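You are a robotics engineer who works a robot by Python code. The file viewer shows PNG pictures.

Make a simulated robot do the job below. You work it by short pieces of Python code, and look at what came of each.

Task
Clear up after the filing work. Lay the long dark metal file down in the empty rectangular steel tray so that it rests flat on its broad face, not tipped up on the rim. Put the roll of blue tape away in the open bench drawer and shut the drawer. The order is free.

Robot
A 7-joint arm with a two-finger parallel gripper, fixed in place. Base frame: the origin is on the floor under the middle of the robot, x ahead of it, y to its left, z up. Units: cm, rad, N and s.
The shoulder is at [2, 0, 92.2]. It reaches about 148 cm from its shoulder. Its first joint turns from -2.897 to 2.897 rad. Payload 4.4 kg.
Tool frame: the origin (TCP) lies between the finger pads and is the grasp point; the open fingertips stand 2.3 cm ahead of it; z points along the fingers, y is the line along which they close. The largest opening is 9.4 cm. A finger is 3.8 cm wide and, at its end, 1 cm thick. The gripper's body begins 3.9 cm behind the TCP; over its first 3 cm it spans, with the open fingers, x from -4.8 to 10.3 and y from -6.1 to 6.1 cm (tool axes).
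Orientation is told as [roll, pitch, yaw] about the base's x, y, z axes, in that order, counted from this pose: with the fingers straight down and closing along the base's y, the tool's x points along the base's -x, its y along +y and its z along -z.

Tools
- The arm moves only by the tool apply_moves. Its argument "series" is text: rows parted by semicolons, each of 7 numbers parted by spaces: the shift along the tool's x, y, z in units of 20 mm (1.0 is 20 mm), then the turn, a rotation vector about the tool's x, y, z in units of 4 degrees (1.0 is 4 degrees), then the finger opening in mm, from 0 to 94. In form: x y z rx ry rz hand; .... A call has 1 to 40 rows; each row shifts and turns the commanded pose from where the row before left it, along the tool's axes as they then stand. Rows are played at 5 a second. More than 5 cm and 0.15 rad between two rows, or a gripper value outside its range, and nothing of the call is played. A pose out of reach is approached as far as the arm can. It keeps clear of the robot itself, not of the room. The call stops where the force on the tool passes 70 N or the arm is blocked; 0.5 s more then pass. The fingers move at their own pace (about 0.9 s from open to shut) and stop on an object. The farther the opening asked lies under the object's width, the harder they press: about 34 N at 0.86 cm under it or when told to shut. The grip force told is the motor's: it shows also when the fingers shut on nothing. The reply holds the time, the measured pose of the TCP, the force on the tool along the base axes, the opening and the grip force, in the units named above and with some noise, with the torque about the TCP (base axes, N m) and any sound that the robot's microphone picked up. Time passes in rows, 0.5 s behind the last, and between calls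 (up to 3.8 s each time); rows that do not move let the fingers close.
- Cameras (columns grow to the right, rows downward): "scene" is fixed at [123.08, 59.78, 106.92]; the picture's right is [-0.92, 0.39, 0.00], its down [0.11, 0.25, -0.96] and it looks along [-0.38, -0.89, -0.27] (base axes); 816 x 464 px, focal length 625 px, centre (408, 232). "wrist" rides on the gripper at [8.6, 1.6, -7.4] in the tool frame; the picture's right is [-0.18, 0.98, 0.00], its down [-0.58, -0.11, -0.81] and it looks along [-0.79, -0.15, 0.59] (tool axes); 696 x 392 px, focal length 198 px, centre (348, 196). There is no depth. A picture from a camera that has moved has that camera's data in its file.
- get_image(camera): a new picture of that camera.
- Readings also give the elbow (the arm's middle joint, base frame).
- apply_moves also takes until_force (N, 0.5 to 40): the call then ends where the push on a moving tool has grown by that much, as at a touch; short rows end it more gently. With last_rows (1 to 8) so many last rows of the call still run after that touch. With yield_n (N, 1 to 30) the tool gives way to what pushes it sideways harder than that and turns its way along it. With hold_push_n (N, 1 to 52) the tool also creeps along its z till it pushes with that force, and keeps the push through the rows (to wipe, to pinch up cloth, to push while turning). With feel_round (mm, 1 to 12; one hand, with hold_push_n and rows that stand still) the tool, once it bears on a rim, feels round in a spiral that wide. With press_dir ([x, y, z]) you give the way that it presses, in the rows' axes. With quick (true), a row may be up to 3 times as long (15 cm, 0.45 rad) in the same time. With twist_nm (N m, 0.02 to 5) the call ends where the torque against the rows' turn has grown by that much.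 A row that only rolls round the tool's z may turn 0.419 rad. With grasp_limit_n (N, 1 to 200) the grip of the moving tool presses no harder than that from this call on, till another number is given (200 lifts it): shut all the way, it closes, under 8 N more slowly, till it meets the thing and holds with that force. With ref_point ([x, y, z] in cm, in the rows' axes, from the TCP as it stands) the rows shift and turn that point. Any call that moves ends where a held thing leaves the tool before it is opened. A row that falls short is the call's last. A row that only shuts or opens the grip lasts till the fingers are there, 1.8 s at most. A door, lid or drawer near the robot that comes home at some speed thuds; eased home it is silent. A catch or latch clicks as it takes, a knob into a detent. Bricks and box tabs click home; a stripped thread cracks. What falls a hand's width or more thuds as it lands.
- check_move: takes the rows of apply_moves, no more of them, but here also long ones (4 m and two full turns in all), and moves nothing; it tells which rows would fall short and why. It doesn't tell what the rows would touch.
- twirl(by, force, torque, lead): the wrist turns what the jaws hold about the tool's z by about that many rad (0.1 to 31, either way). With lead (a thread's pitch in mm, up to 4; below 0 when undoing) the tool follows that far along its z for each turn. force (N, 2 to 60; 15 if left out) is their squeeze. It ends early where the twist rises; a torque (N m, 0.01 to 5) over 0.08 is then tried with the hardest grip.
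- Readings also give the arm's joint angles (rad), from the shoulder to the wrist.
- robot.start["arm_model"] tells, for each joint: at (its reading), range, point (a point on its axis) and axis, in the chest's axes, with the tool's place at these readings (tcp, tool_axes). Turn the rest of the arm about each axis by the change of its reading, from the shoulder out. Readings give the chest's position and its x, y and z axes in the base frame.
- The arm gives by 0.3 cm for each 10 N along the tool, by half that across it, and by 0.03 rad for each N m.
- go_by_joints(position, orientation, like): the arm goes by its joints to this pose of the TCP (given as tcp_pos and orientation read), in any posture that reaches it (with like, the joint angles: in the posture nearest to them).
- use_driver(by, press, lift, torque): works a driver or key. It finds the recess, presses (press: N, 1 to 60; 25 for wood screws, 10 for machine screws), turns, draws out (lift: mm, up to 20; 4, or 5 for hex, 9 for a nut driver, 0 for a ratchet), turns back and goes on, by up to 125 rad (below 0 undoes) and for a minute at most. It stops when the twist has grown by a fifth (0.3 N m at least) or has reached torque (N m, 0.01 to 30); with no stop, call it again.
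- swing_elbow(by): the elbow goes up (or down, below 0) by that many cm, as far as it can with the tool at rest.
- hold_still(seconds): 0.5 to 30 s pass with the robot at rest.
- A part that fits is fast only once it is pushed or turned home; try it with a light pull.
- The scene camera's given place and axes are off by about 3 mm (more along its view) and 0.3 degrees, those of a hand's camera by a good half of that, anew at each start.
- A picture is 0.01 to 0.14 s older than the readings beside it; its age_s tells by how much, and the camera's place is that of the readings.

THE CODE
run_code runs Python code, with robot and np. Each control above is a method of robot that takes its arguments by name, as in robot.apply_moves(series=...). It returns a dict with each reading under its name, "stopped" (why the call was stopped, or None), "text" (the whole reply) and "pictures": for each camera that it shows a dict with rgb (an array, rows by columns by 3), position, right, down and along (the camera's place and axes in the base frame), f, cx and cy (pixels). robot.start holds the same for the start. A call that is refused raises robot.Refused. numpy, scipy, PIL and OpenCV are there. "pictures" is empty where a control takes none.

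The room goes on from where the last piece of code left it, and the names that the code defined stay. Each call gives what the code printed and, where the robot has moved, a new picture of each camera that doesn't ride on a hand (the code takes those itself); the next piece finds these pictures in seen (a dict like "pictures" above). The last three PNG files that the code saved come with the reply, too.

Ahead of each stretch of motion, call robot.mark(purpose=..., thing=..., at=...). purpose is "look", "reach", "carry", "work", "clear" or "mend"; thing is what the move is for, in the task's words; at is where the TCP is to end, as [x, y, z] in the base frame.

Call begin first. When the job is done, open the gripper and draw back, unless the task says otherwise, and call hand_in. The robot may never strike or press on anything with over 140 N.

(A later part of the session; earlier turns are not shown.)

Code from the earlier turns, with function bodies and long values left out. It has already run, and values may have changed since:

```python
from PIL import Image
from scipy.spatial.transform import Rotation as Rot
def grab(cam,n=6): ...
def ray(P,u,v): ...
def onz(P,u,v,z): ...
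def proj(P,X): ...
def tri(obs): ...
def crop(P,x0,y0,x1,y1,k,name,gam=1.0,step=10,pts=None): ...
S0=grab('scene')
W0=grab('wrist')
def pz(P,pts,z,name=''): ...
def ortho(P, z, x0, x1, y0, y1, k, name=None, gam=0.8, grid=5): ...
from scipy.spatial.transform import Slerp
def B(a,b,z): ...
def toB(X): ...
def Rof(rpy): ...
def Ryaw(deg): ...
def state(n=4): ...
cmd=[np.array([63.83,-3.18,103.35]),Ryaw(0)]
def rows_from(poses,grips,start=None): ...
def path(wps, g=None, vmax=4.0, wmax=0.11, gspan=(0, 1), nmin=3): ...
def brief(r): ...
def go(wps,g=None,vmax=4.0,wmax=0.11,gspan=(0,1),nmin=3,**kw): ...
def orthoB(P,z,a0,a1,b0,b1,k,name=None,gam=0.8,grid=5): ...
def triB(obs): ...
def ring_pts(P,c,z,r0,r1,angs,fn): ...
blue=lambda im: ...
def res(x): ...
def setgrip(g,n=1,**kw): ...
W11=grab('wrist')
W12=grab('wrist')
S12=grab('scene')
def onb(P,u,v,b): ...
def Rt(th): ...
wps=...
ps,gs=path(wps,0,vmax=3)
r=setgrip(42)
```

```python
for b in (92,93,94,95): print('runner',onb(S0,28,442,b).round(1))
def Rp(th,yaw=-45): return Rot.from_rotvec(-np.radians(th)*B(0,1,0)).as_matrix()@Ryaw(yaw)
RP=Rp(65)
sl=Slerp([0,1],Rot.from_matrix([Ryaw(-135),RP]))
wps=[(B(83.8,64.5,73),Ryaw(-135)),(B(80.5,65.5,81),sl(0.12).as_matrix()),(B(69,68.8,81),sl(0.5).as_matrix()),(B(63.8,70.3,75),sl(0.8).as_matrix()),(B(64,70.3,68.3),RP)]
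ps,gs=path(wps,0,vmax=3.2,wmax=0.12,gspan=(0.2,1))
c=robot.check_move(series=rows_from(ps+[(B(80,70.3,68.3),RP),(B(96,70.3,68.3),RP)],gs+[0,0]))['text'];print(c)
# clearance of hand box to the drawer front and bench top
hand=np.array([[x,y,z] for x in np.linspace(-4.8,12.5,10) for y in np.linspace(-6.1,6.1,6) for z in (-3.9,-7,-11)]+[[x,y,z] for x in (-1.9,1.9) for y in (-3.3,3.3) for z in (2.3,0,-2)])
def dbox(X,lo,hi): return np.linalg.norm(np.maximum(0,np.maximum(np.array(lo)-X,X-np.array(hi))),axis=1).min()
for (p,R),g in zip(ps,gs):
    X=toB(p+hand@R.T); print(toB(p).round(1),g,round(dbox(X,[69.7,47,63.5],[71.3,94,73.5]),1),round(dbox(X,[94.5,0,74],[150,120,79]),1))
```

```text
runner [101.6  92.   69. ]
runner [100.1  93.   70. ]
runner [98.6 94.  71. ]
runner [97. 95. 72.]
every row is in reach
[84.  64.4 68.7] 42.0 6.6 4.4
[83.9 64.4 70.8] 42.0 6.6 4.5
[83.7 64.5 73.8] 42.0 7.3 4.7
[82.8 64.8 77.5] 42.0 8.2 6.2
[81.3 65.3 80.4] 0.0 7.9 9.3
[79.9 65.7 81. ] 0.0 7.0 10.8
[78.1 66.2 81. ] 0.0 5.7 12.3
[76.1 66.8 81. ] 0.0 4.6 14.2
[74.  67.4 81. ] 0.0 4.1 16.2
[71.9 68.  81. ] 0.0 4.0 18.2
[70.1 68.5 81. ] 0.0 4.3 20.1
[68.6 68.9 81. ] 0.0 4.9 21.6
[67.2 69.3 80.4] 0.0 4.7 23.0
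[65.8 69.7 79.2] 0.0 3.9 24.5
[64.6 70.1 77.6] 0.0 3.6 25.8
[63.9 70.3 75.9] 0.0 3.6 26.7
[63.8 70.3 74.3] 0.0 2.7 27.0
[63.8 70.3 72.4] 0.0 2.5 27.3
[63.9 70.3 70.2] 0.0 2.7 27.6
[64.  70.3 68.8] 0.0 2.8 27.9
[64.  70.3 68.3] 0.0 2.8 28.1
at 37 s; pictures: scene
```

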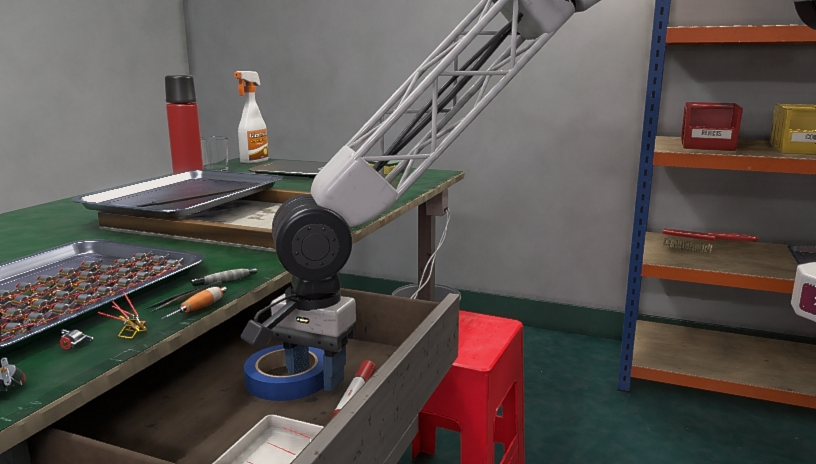

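```python
robot.mark(purpose='reach',thing='bench drawer',at=B(64,70.3,68.3).round(1).tolist())
r=go(wps,g=0,vmax=3.2,wmax=0.12,gspan=(0.2,1))
W13=grab('wrist');S13=grab('scene')
Image.fromarray((255*(W13['rgb'][::-1,::-1]/255.)**0.7).astype(np.uint8)).resize((1392,784),Image.LANCZOS).save('w.png')
```

```text
21 rows
time: 41.8
tcp_pos: [95.18, 4.65, 68.27]
orientation: [-0.015, -1.135, -0.77]
wrist_force: [-0.2, 0.1, 0.5]
moment: [-0.01, -0.01, 0.0]
grip_width: 0.0
finger_force: 26.0
joint angles: [-0.194, 0.482, 0.768, 1.395, -1.883, 0.911, 2.611]
elbow: [50.35, 9.41, 128.1]
joints allow a turn about the tool's z of: [0.698, -5.76]
chest position: [-0.14, 0.04, 92.11]
chest axes: [[1.0, 0.0, 0.0], [0.0, 1.0, 0.0], [0.0, 0.0, 1.0]]
stopped: None | B [64.01 70.59 68.27] rpy [ -0.9 -65.  -44.1] F [-0.2, 0.1, 0.5] M [-0.01, -0.01, 0.0] w 0.0 26.0 t 41.8
cmd B [64.  70.3 68.3]
at 42 s; pictures: scene, w.png
```

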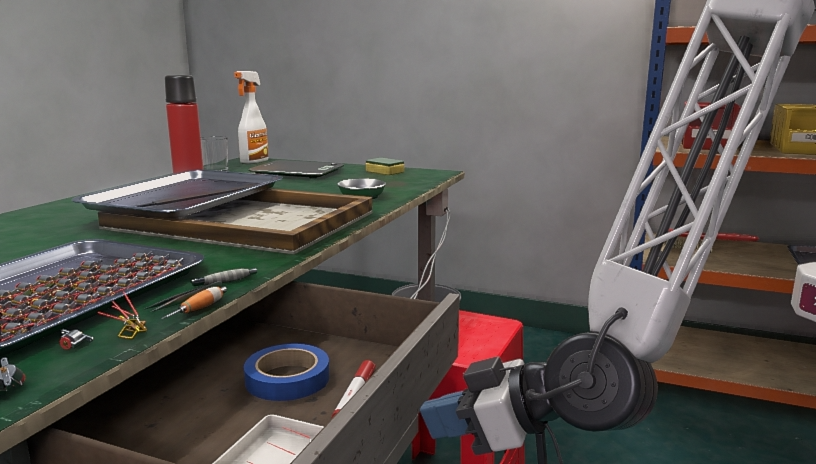

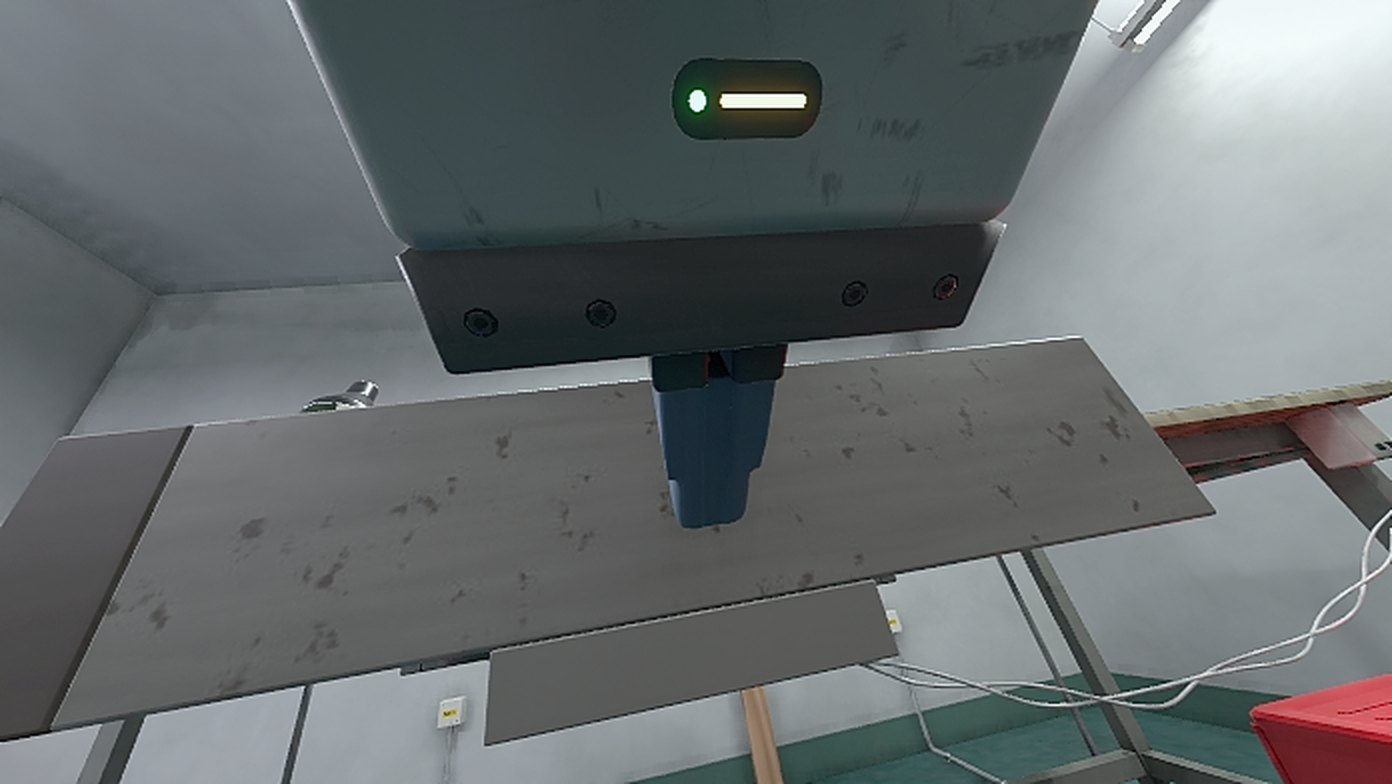

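```python
def ona(P,u,v,a):
    o,d=ray(P,u,v);o=toB(o);d=toB(d);return o+d*(a-o[0])/d[0]
for n,(x,y) in dict(tr=(1083,338),br=(1215,513),tl=(193,426),bl=(54,727),ptl=(62,438),lipl=(490,650),lipr=(877,582),lipbl=(485,744)).items():
    print(n,ona(W13,696-x/2,392-y/2,69.7).round(1))
crop(W13,560,0,696,200,6,'a.png',0.5)
crop(W0,400,150,460,220,14,'b.png',0.6)
```

```text
tr [69.7 47.3 73.1]
br [69.7 47.4 63.5]
tl [69.7 90.  73.2]
bl [69.7 89.8 63.5]
ptl [69.7 94.4 73.2]
lipl [69.7 77.8 63.4]
lipr [69.7 63.8 63.3]
lipbl [69.7 77.8 60.9]
at 42 s; pictures: a.png, b.png
```

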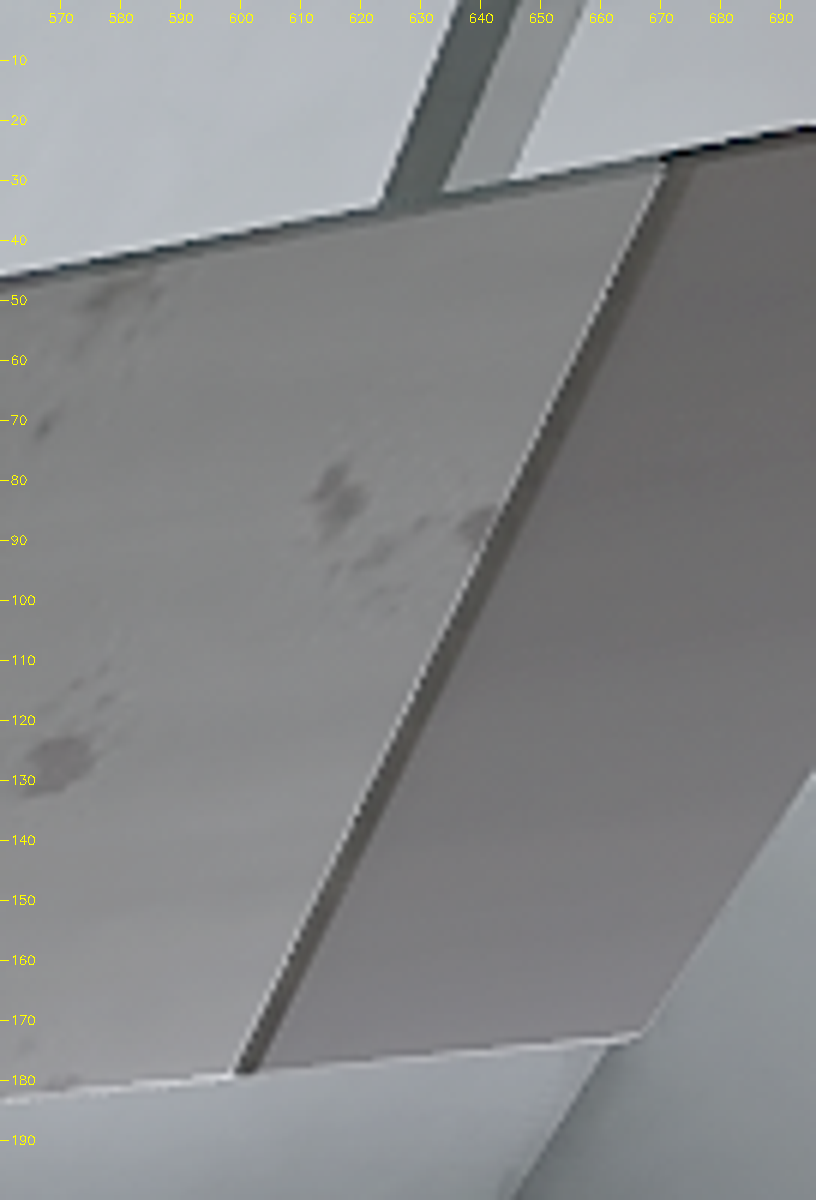

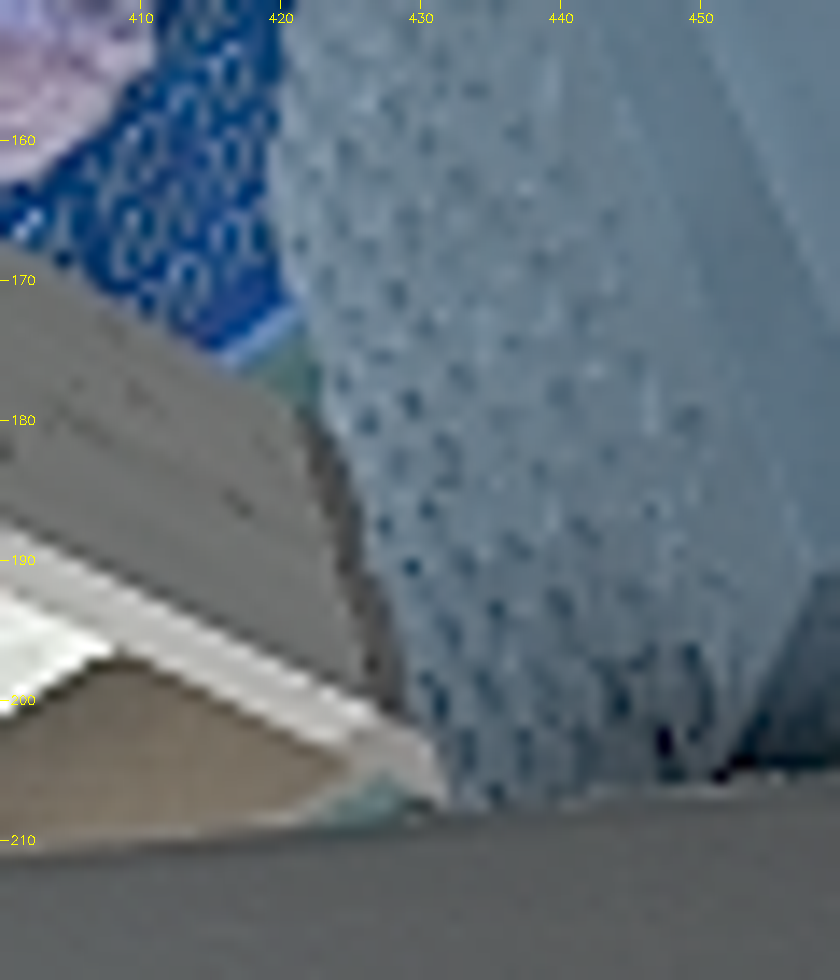

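```python
robot.mark(purpose='work',thing='bench drawer',at=B(93.5,70.5,68.3).round(1).tolist())
As=[64.5,65,65.5,66,66.3,66.55,66.8,67.05,67.3,67.6,68]+list(np.arange(69,88.1,1.0))+[88.4,88.7,88.9,89.0]
ps=[(B(a,70.3,68.3),RP) for a in As]
r=robot.apply_moves(series=rows_from(ps,[0]*len(ps)),until_force=28)
print(r['text']);brief(r)
if r['stopped']: cmd[0]=np.array(r['tcp_pos'],float); cmd[1]=Rof(r['orientation'])
else: cmd[0],cmd[1]=ps[-1]
W14=grab('wrist');S14=grab('scene')
Image.fromarray((255*(W14['rgb'][::-1,::-1]/255.)**0.7).astype(np.uint8)).resize((1392,784),Image.LANCZOS).save('w.png')
crop(S14,0,240,400,464,4,'c.png',0.6,step=20)
```

```text
time: 53.3
tcp_pos: [112.69, -13.06, 68.23]
orientation: [-0.011, -1.135, -0.772]
wrist_force: [-3.5, 2.2, -0.4]
moment: [-0.02, 0.0, -0.04]
grip_width: 0.0
finger_force: 26.6
joint angles: [0.017, 0.702, 0.649, 1.103, -1.927, 0.738, 2.419]
elbow: [58.06, -1.06, 120.5]
joints allow a turn about the tool's z of: [1.047, -5.411]
chest position: [-0.14, 0.04, 92.11]
chest axes: [[1.0, 0.0, 0.0], [0.0, 1.0, 0.0], [0.0, 0.0, 1.0]]
stopped: None | B [88.92 70.45 68.23] rpy [ -0.6 -65.  -44.2] F [-3.5, 2.2, -0.4] M [-0.02, 0.0, -0.04] w 0.0 26.6 t 53.3
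at 53 s; pictures: scene, w.png, c.png
```

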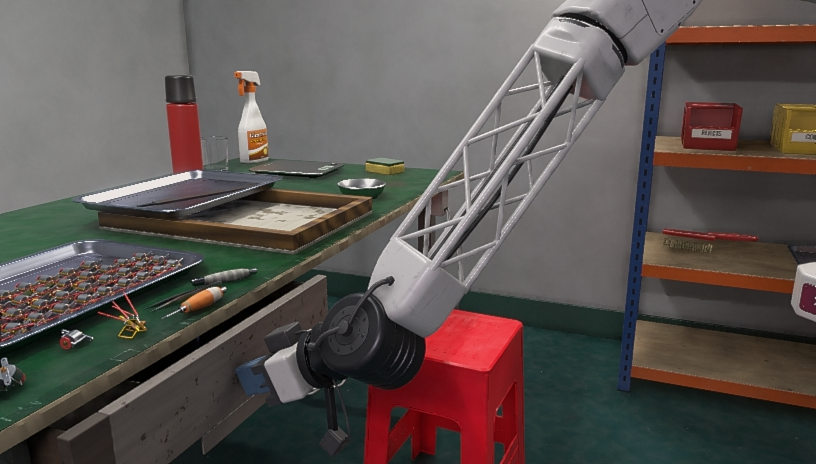

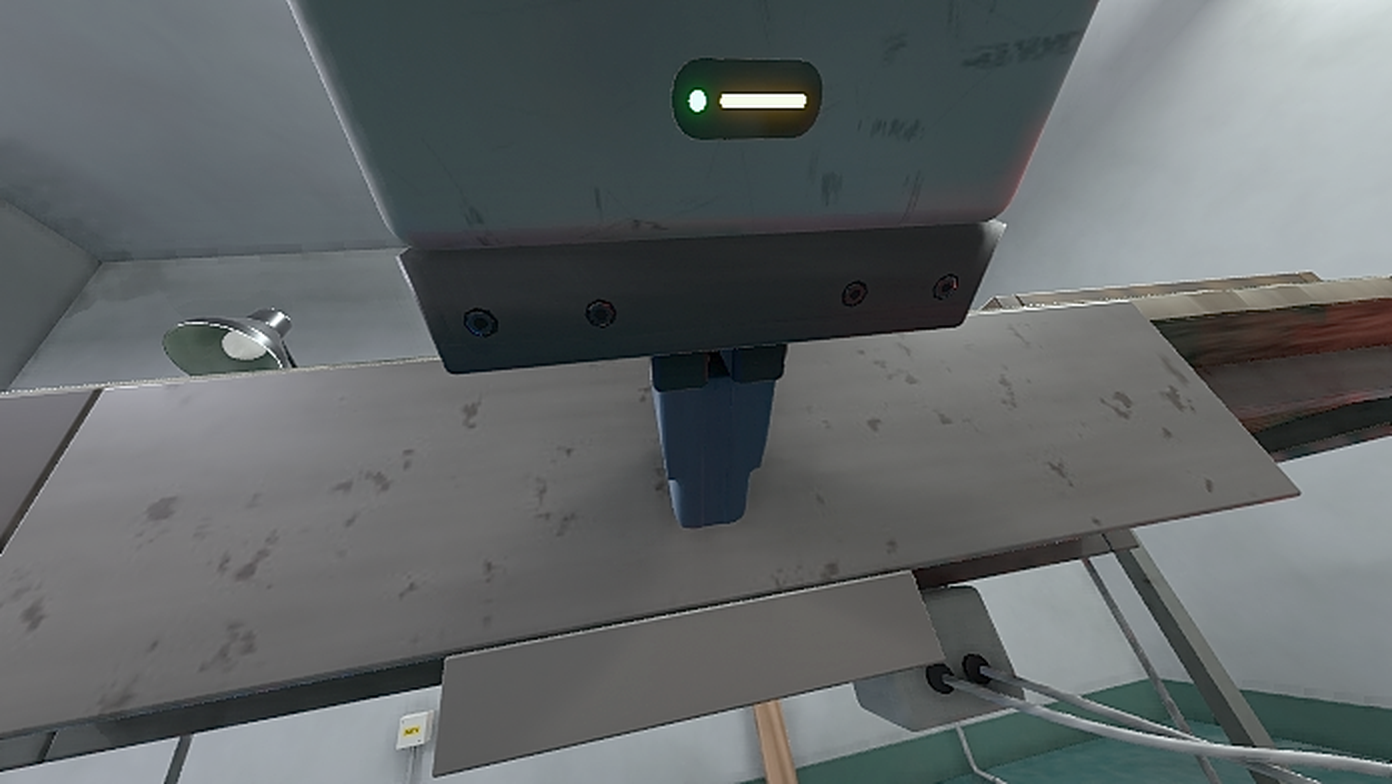

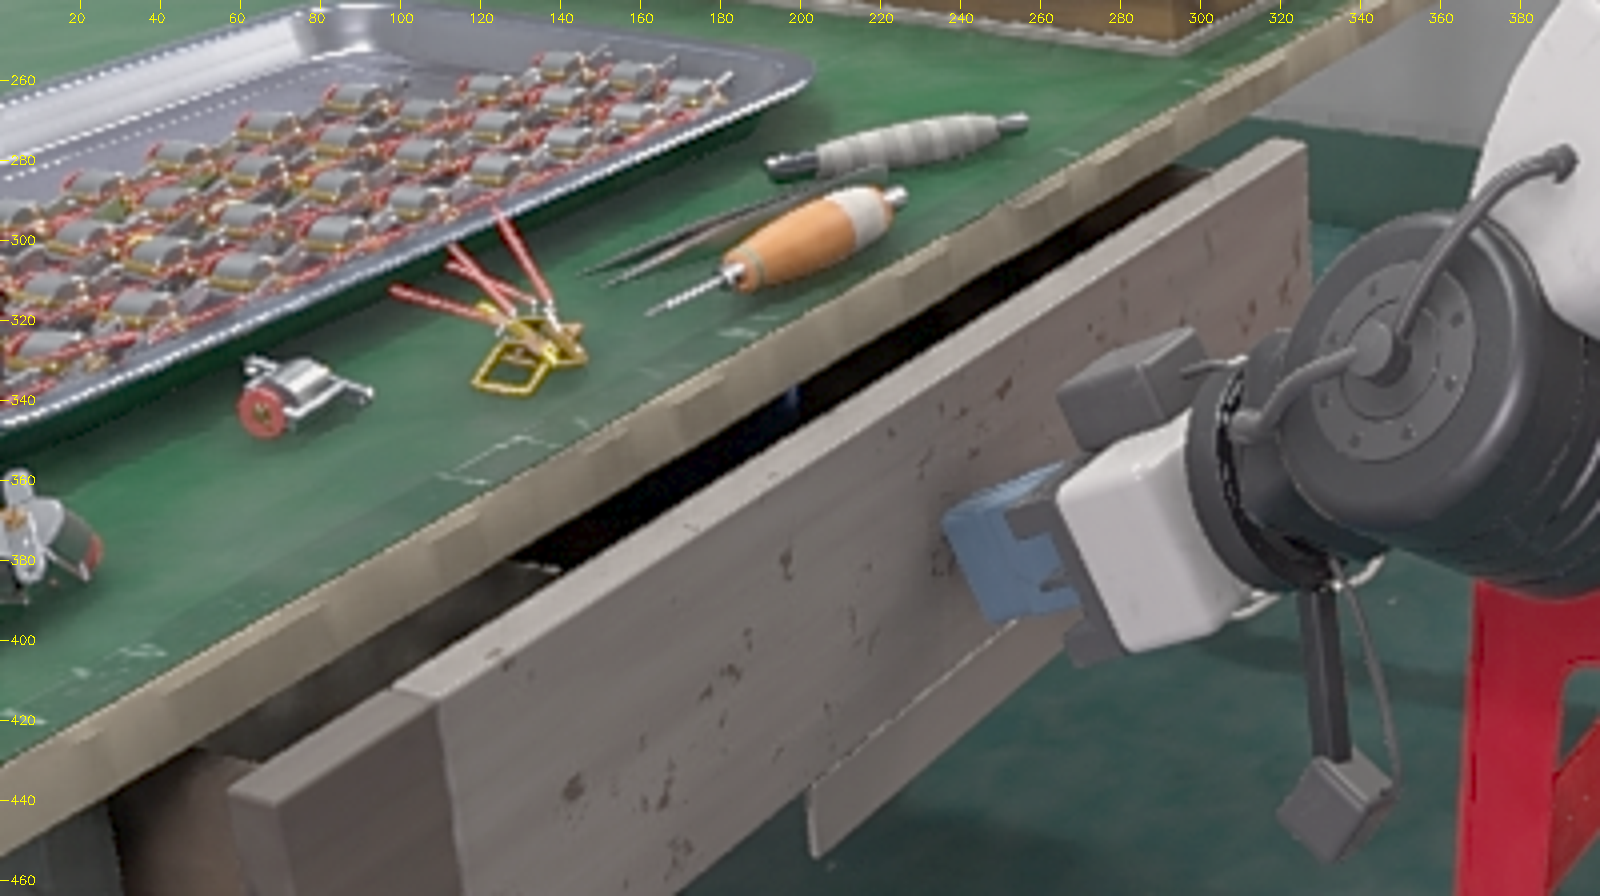

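```python
As=list(np.arange(89.3,92,0.35))+list(np.arange(92,95.51,0.2))
ps=[(B(a,70.3,68.3),RP) for a in As]
r=robot.apply_moves(series=rows_from(ps,[0]*len(ps)),until_force=10)
print(r['text']);brief(r)
if r['stopped']: cmd[0]=np.array(r['tcp_pos'],float); cmd[1]=Rof(r['orientation'])
else: cmd[0],cmd[1]=ps[-1]
W15=grab('wrist');S15=grab('scene')
Image.fromarray((255*(W15['rgb'][::-1,::-1]/255.)**0.7).astype(np.uint8)).resize((1392,784),Image.LANCZOS).save('w.png')
crop(S15,0,240,400,464,4,'c.png',0.6,step=20)
```

```text
time: 56.1
tcp_pos: [114.66, -15.2, 68.31]
orientation: [-0.011, -1.136, -0.772]
wrist_force: [-0.5, -0.2, -0.4]
moment: [-0.02, -0.02, 0.0]
grip_width: 0.0
finger_force: 26.1
joint angles: [0.038, 0.745, 0.6, 1.086, -1.925, 0.717, 2.396]
elbow: [59.11, -2.07, 119.87]
joints allow a turn about the tool's z of: [1.047, -5.411]
chest position: [-0.14, 0.04, 92.11]
chest axes: [[1.0, 0.0, 0.0], [0.0, 1.0, 0.0], [0.0, 0.0, 1.0]]
stopped in row 11: the force on the tool changed by as much as was asked; the commanded pose now lies on the row's line, as far along as the tool got
stopped: stopped in row 11: the force on the tool changed by as much as was asked; the commanded pose now lies on the row's line, as far along as the tool got | B [91.82 70.33 68.31] rpy [ -0.6 -65.1 -44.2] F [-0.5, -0.2, -0.4] M [-0.02, -0.02, 0.0] w 0.0 26.1 t 56.1
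at 56 s; pictures: scene, w.png, c.png
```

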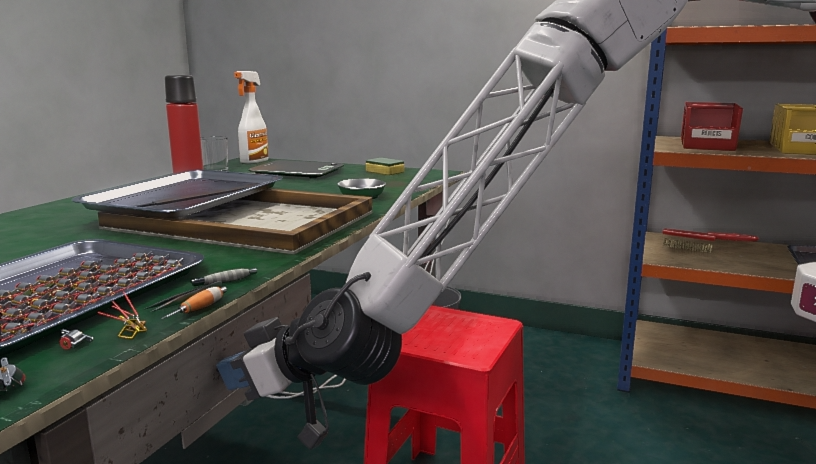

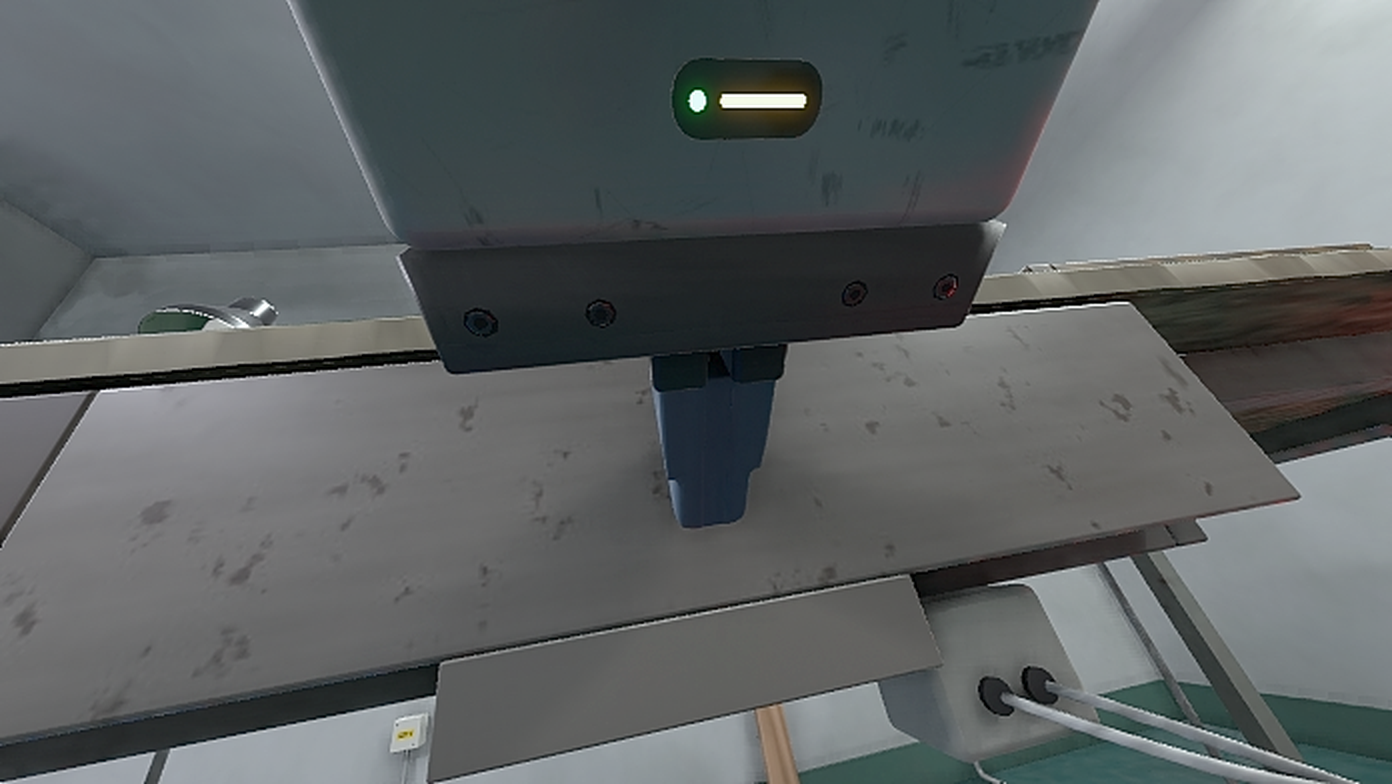

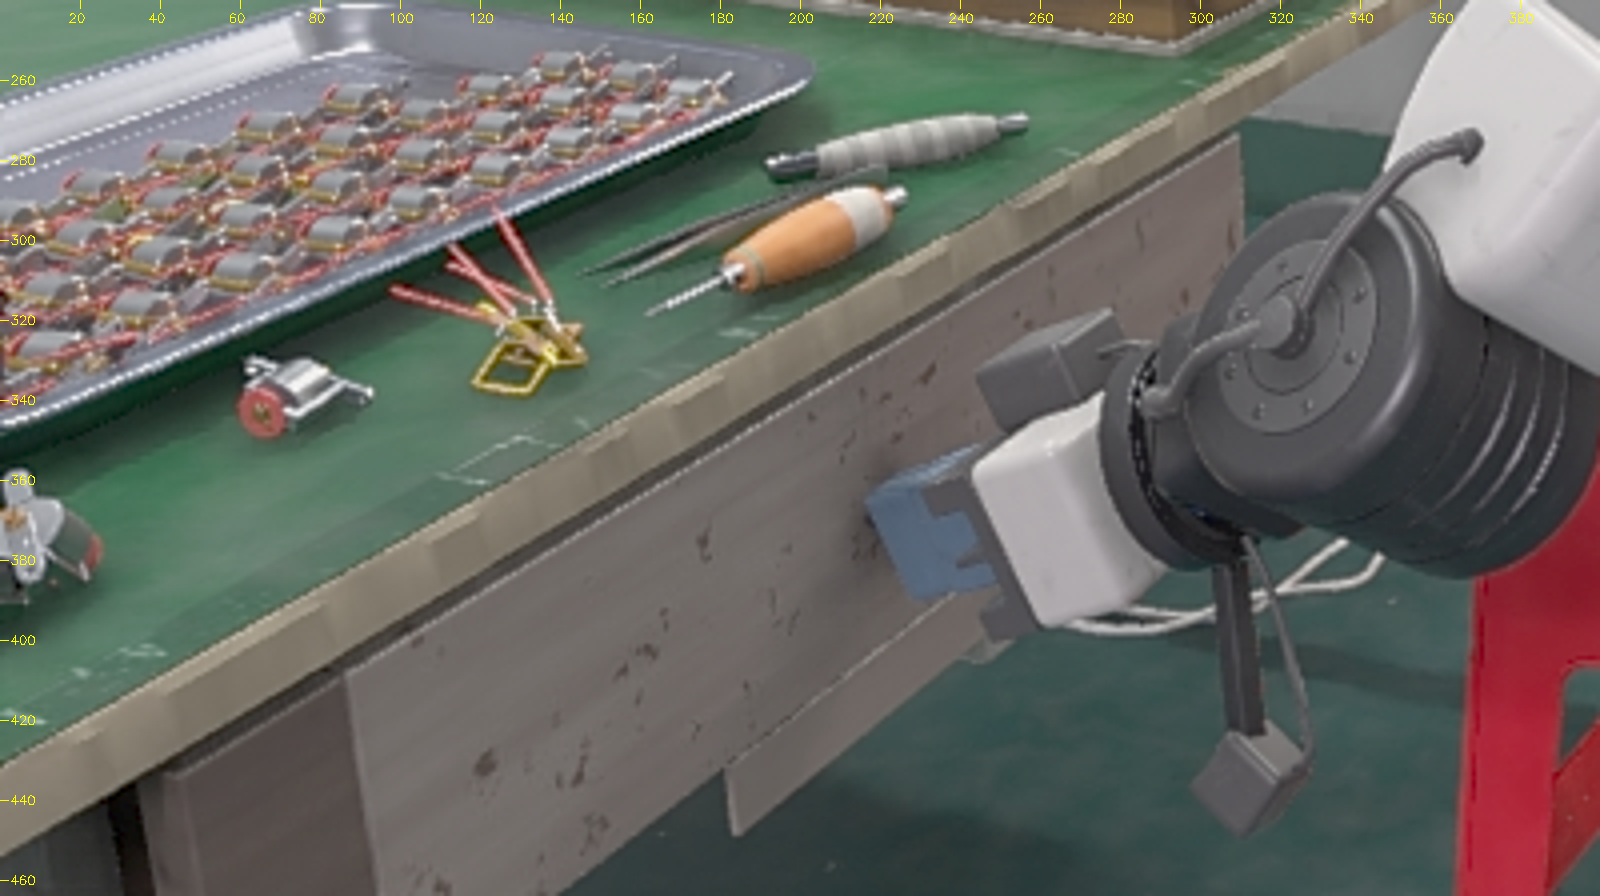

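```python
f=lambda P,x,y:(P,696-x/2,392-y/2)
print('runner front low corner',triB([f(W13,895,582),f(W14,1139,545),f(W15,1207,541)]))
print('front top right',triB([f(W15,1130,302),(S15,309.7,274)]))
print('scene: front top edge',[toB(onz(S15,u,v,73.4)).round(2) for u,v in [(309.7,274),(86,409),(44,434)]])
print('scene: bench top edge',[toB(onz(S15,u,v,76)).round(2) for u,v in [(305,260),(200,319),(0,431)]])
print('start: front top edge',toB(onz(S0,458.5,294.5,73.4)).round(2))
crop(S15,0,400,110,464,12,'c.png',0.45)
crop(W15,0,90,200,270,6,'a.png',0.5)
```

```text
runner front low corner (array([98.42, 47.28, 62.35]), [[-0.1, -0.2], [0.6, 0.1], [-0.2, 0.5]])
front top right (array([94.88, 46.94, 73.28]), [[-0.3, 0.1], [-0.1, 0.0]])
scene: front top edge [array([94.68, 47.22, 73.4 ]), array([94.73, 90.29, 73.4 ]), array([94.78, 94.9 , 73.4 ])]
scene: bench top edge [array([94.9 , 48.09, 76.  ]), array([94.82, 72.99, 76.  ]), array([94.8 , 98.66, 76.  ])]
start: front top edge [69.82 46.94 73.4 ]
at 56 s; pictures: c.png, a.png
```

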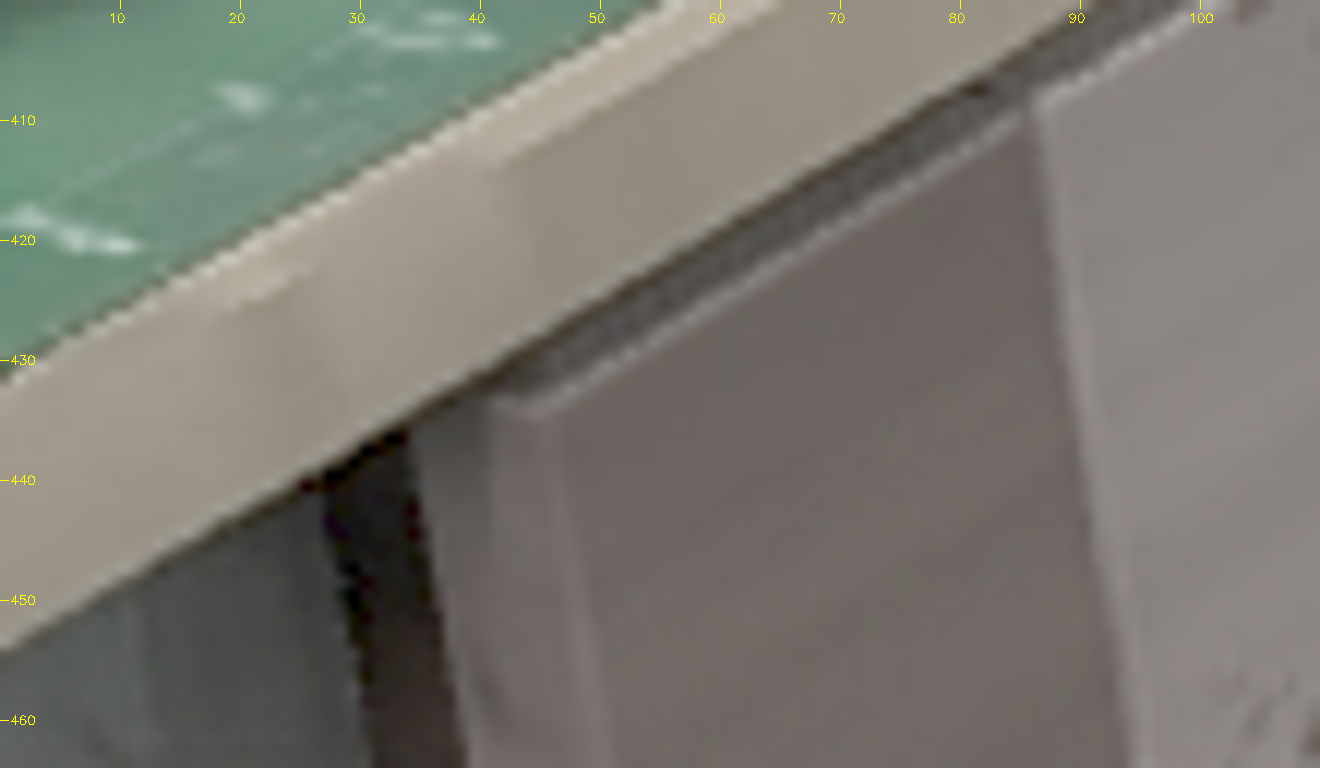

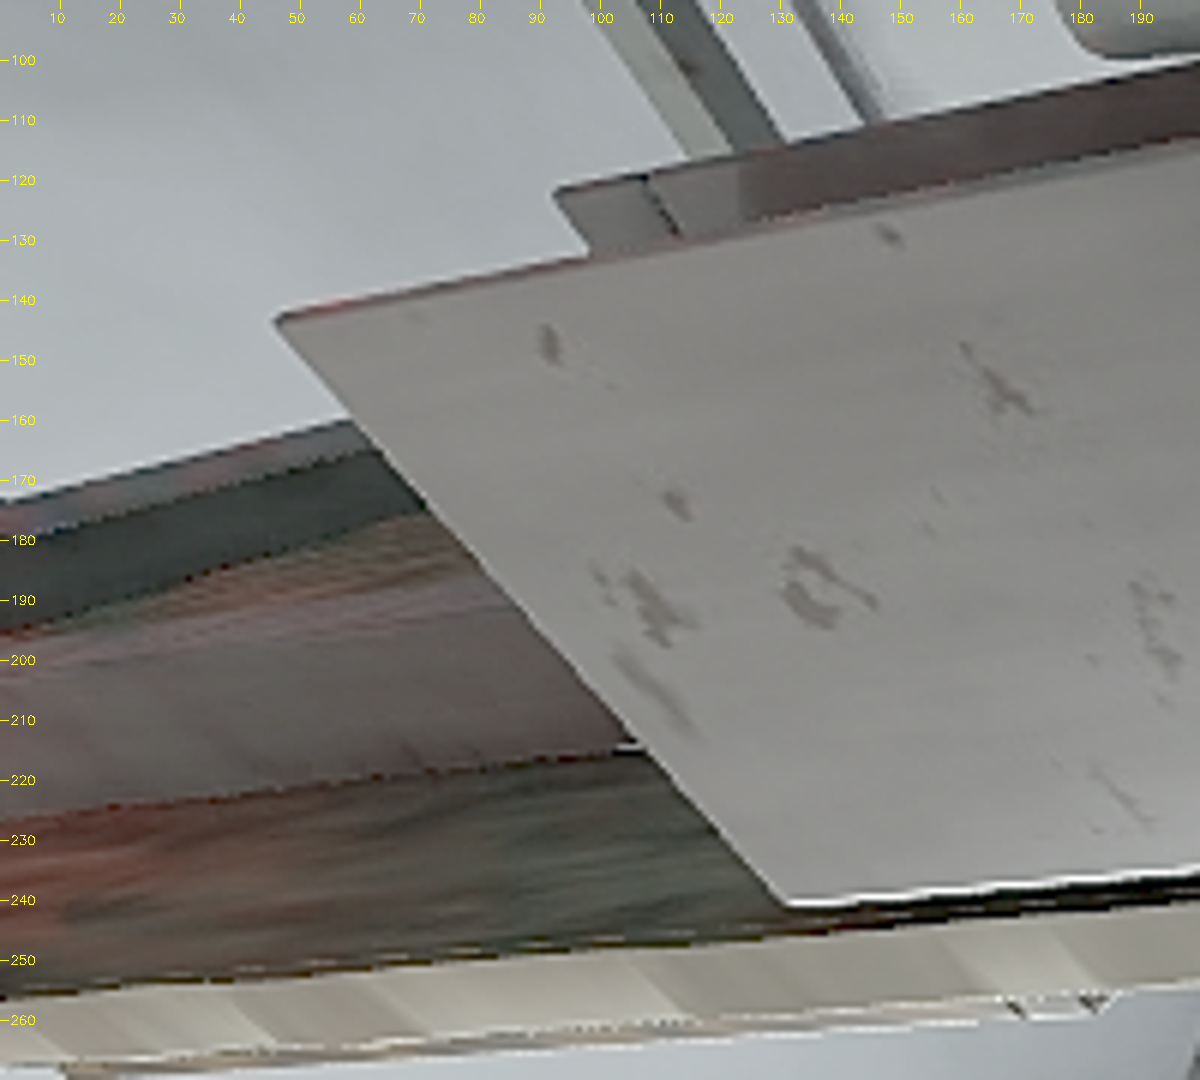

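```python
As=list(np.arange(92.05,94.7,0.2))
ps=[(B(a,70.3,68.3),RP) for a in As]
r=robot.apply_moves(series=rows_from(ps,[0]*len(ps)),until_force=27)
print(r['text']);brief(r)
if r['stopped']: cmd[0]=np.array(r['tcp_pos'],float); cmd[1]=Rof(r['orientation'])
else: cmd[0],cmd[1]=ps[-1]
S16=grab('scene')
crop(S16,0,400,110,464,12,'c.png',0.45)
```

```text
time: 57.7
tcp_pos: [114.65, -15.11, 68.27]
orientation: [0.006, -1.144, -0.795]
wrist_force: [0.3, 0.3, -0.3]
moment: [0.0, 0.01, -0.01]
grip_width: 0.0
finger_force: 25.7
joint angles: [0.037, 0.747, 0.607, 1.079, -1.93, 0.726, 2.409]
elbow: [59.24, -2.08, 119.68]
joints allow a turn about the tool's z of: [1.047, -5.411]
chest position: [-0.14, 0.04, 92.11]
chest axes: [[1.0, 0.0, 0.0], [0.0, 1.0, 0.0], [0.0, 0.0, 1.0]]
stopped in row 6: the force on the tool changed by as much as was asked; the commanded pose now lies on the row's line, as far along as the tool got
stopped: stopped in row 6: the force on the tool changed by as much as was asked; the commanded pose now lies on the row's line, as far along as the tool got | B [91.75 70.39 68.27] rpy [  0.3 -65.5 -45.6] F [0.3, 0.3, -0.3] M [0.0, 0.01, -0.01] w 0.0 25.7 t 57.7
at 58 s; pictures: scene, c.png
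```

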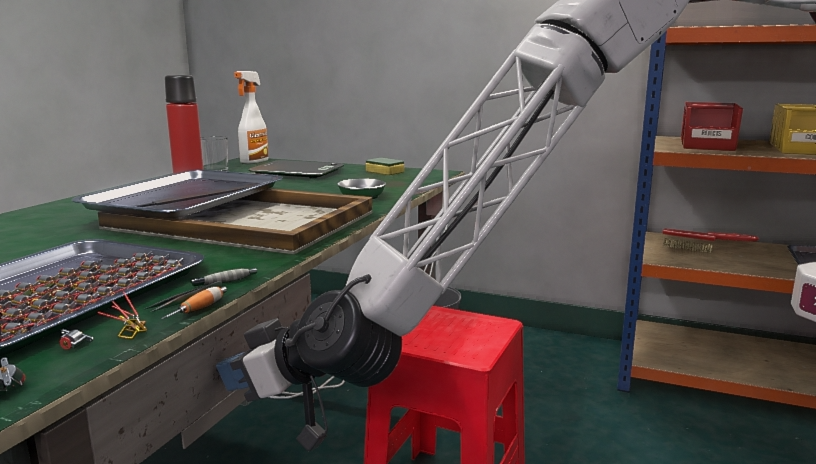

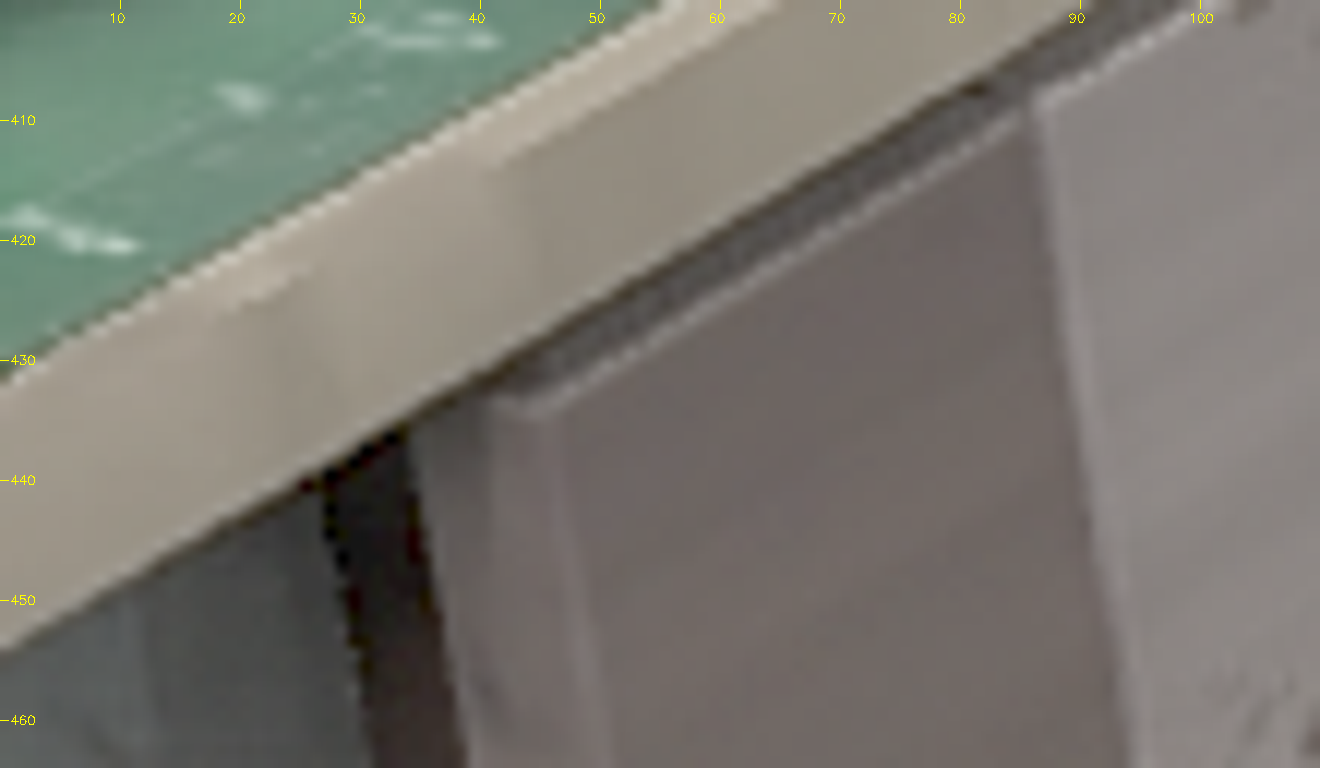

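```python
robot.mark(purpose='clear',thing='bench drawer',at=B(74,70.3,78).round(1).tolist())
r=go([(B(74,70.3,78),cmd[1].copy())],g=94,vmax=3.2,gspan=(0.12,1))
S17=grab('scene')
a=np.vstack([S0['rgb'][60:400,:480],S17['rgb'][60:400,:480]])
Image.fromarray(a).resize((960,1360),Image.LANCZOS).save('a.png')
crop(S17,60,140,300,240,7,'b.png',0.7)
crop(S17,0,240,400,464,4,'c.png',0.6,step=20)
```

```text
9 rows
time: 59.9
tcp_pos: [102.01, -2.84, 78.16]
orientation: [0.0, -1.139, -0.782]
wrist_force: [0.4, -0.3, 0.5]
moment: [-0.01, 0.02, 0.01]
grip_width: 9.34
finger_force: 0.1
joint angles: [-0.096, 0.443, 0.707, 1.34, -1.857, 0.817, 2.447]
elbow: [49.25, 4.63, 132.05]
joints allow a turn about the tool's z of: [0.873, -5.411]
chest position: [-0.14, 0.04, 92.11]
chest axes: [[1.0, 0.0, 0.0], [0.0, 1.0, 0.0], [0.0, 0.0, 1.0]]
stopped: None | B [74.14 70.12 78.16] rpy [  0.  -65.3 -44.8] F [0.4, -0.3, 0.5] M [-0.01, 0.02, 0.01] w 9.34 0.1 t 59.9
cmd B [74.  70.3 78. ]
at 60 s; pictures: scene, a.png, b.png, c.png
```

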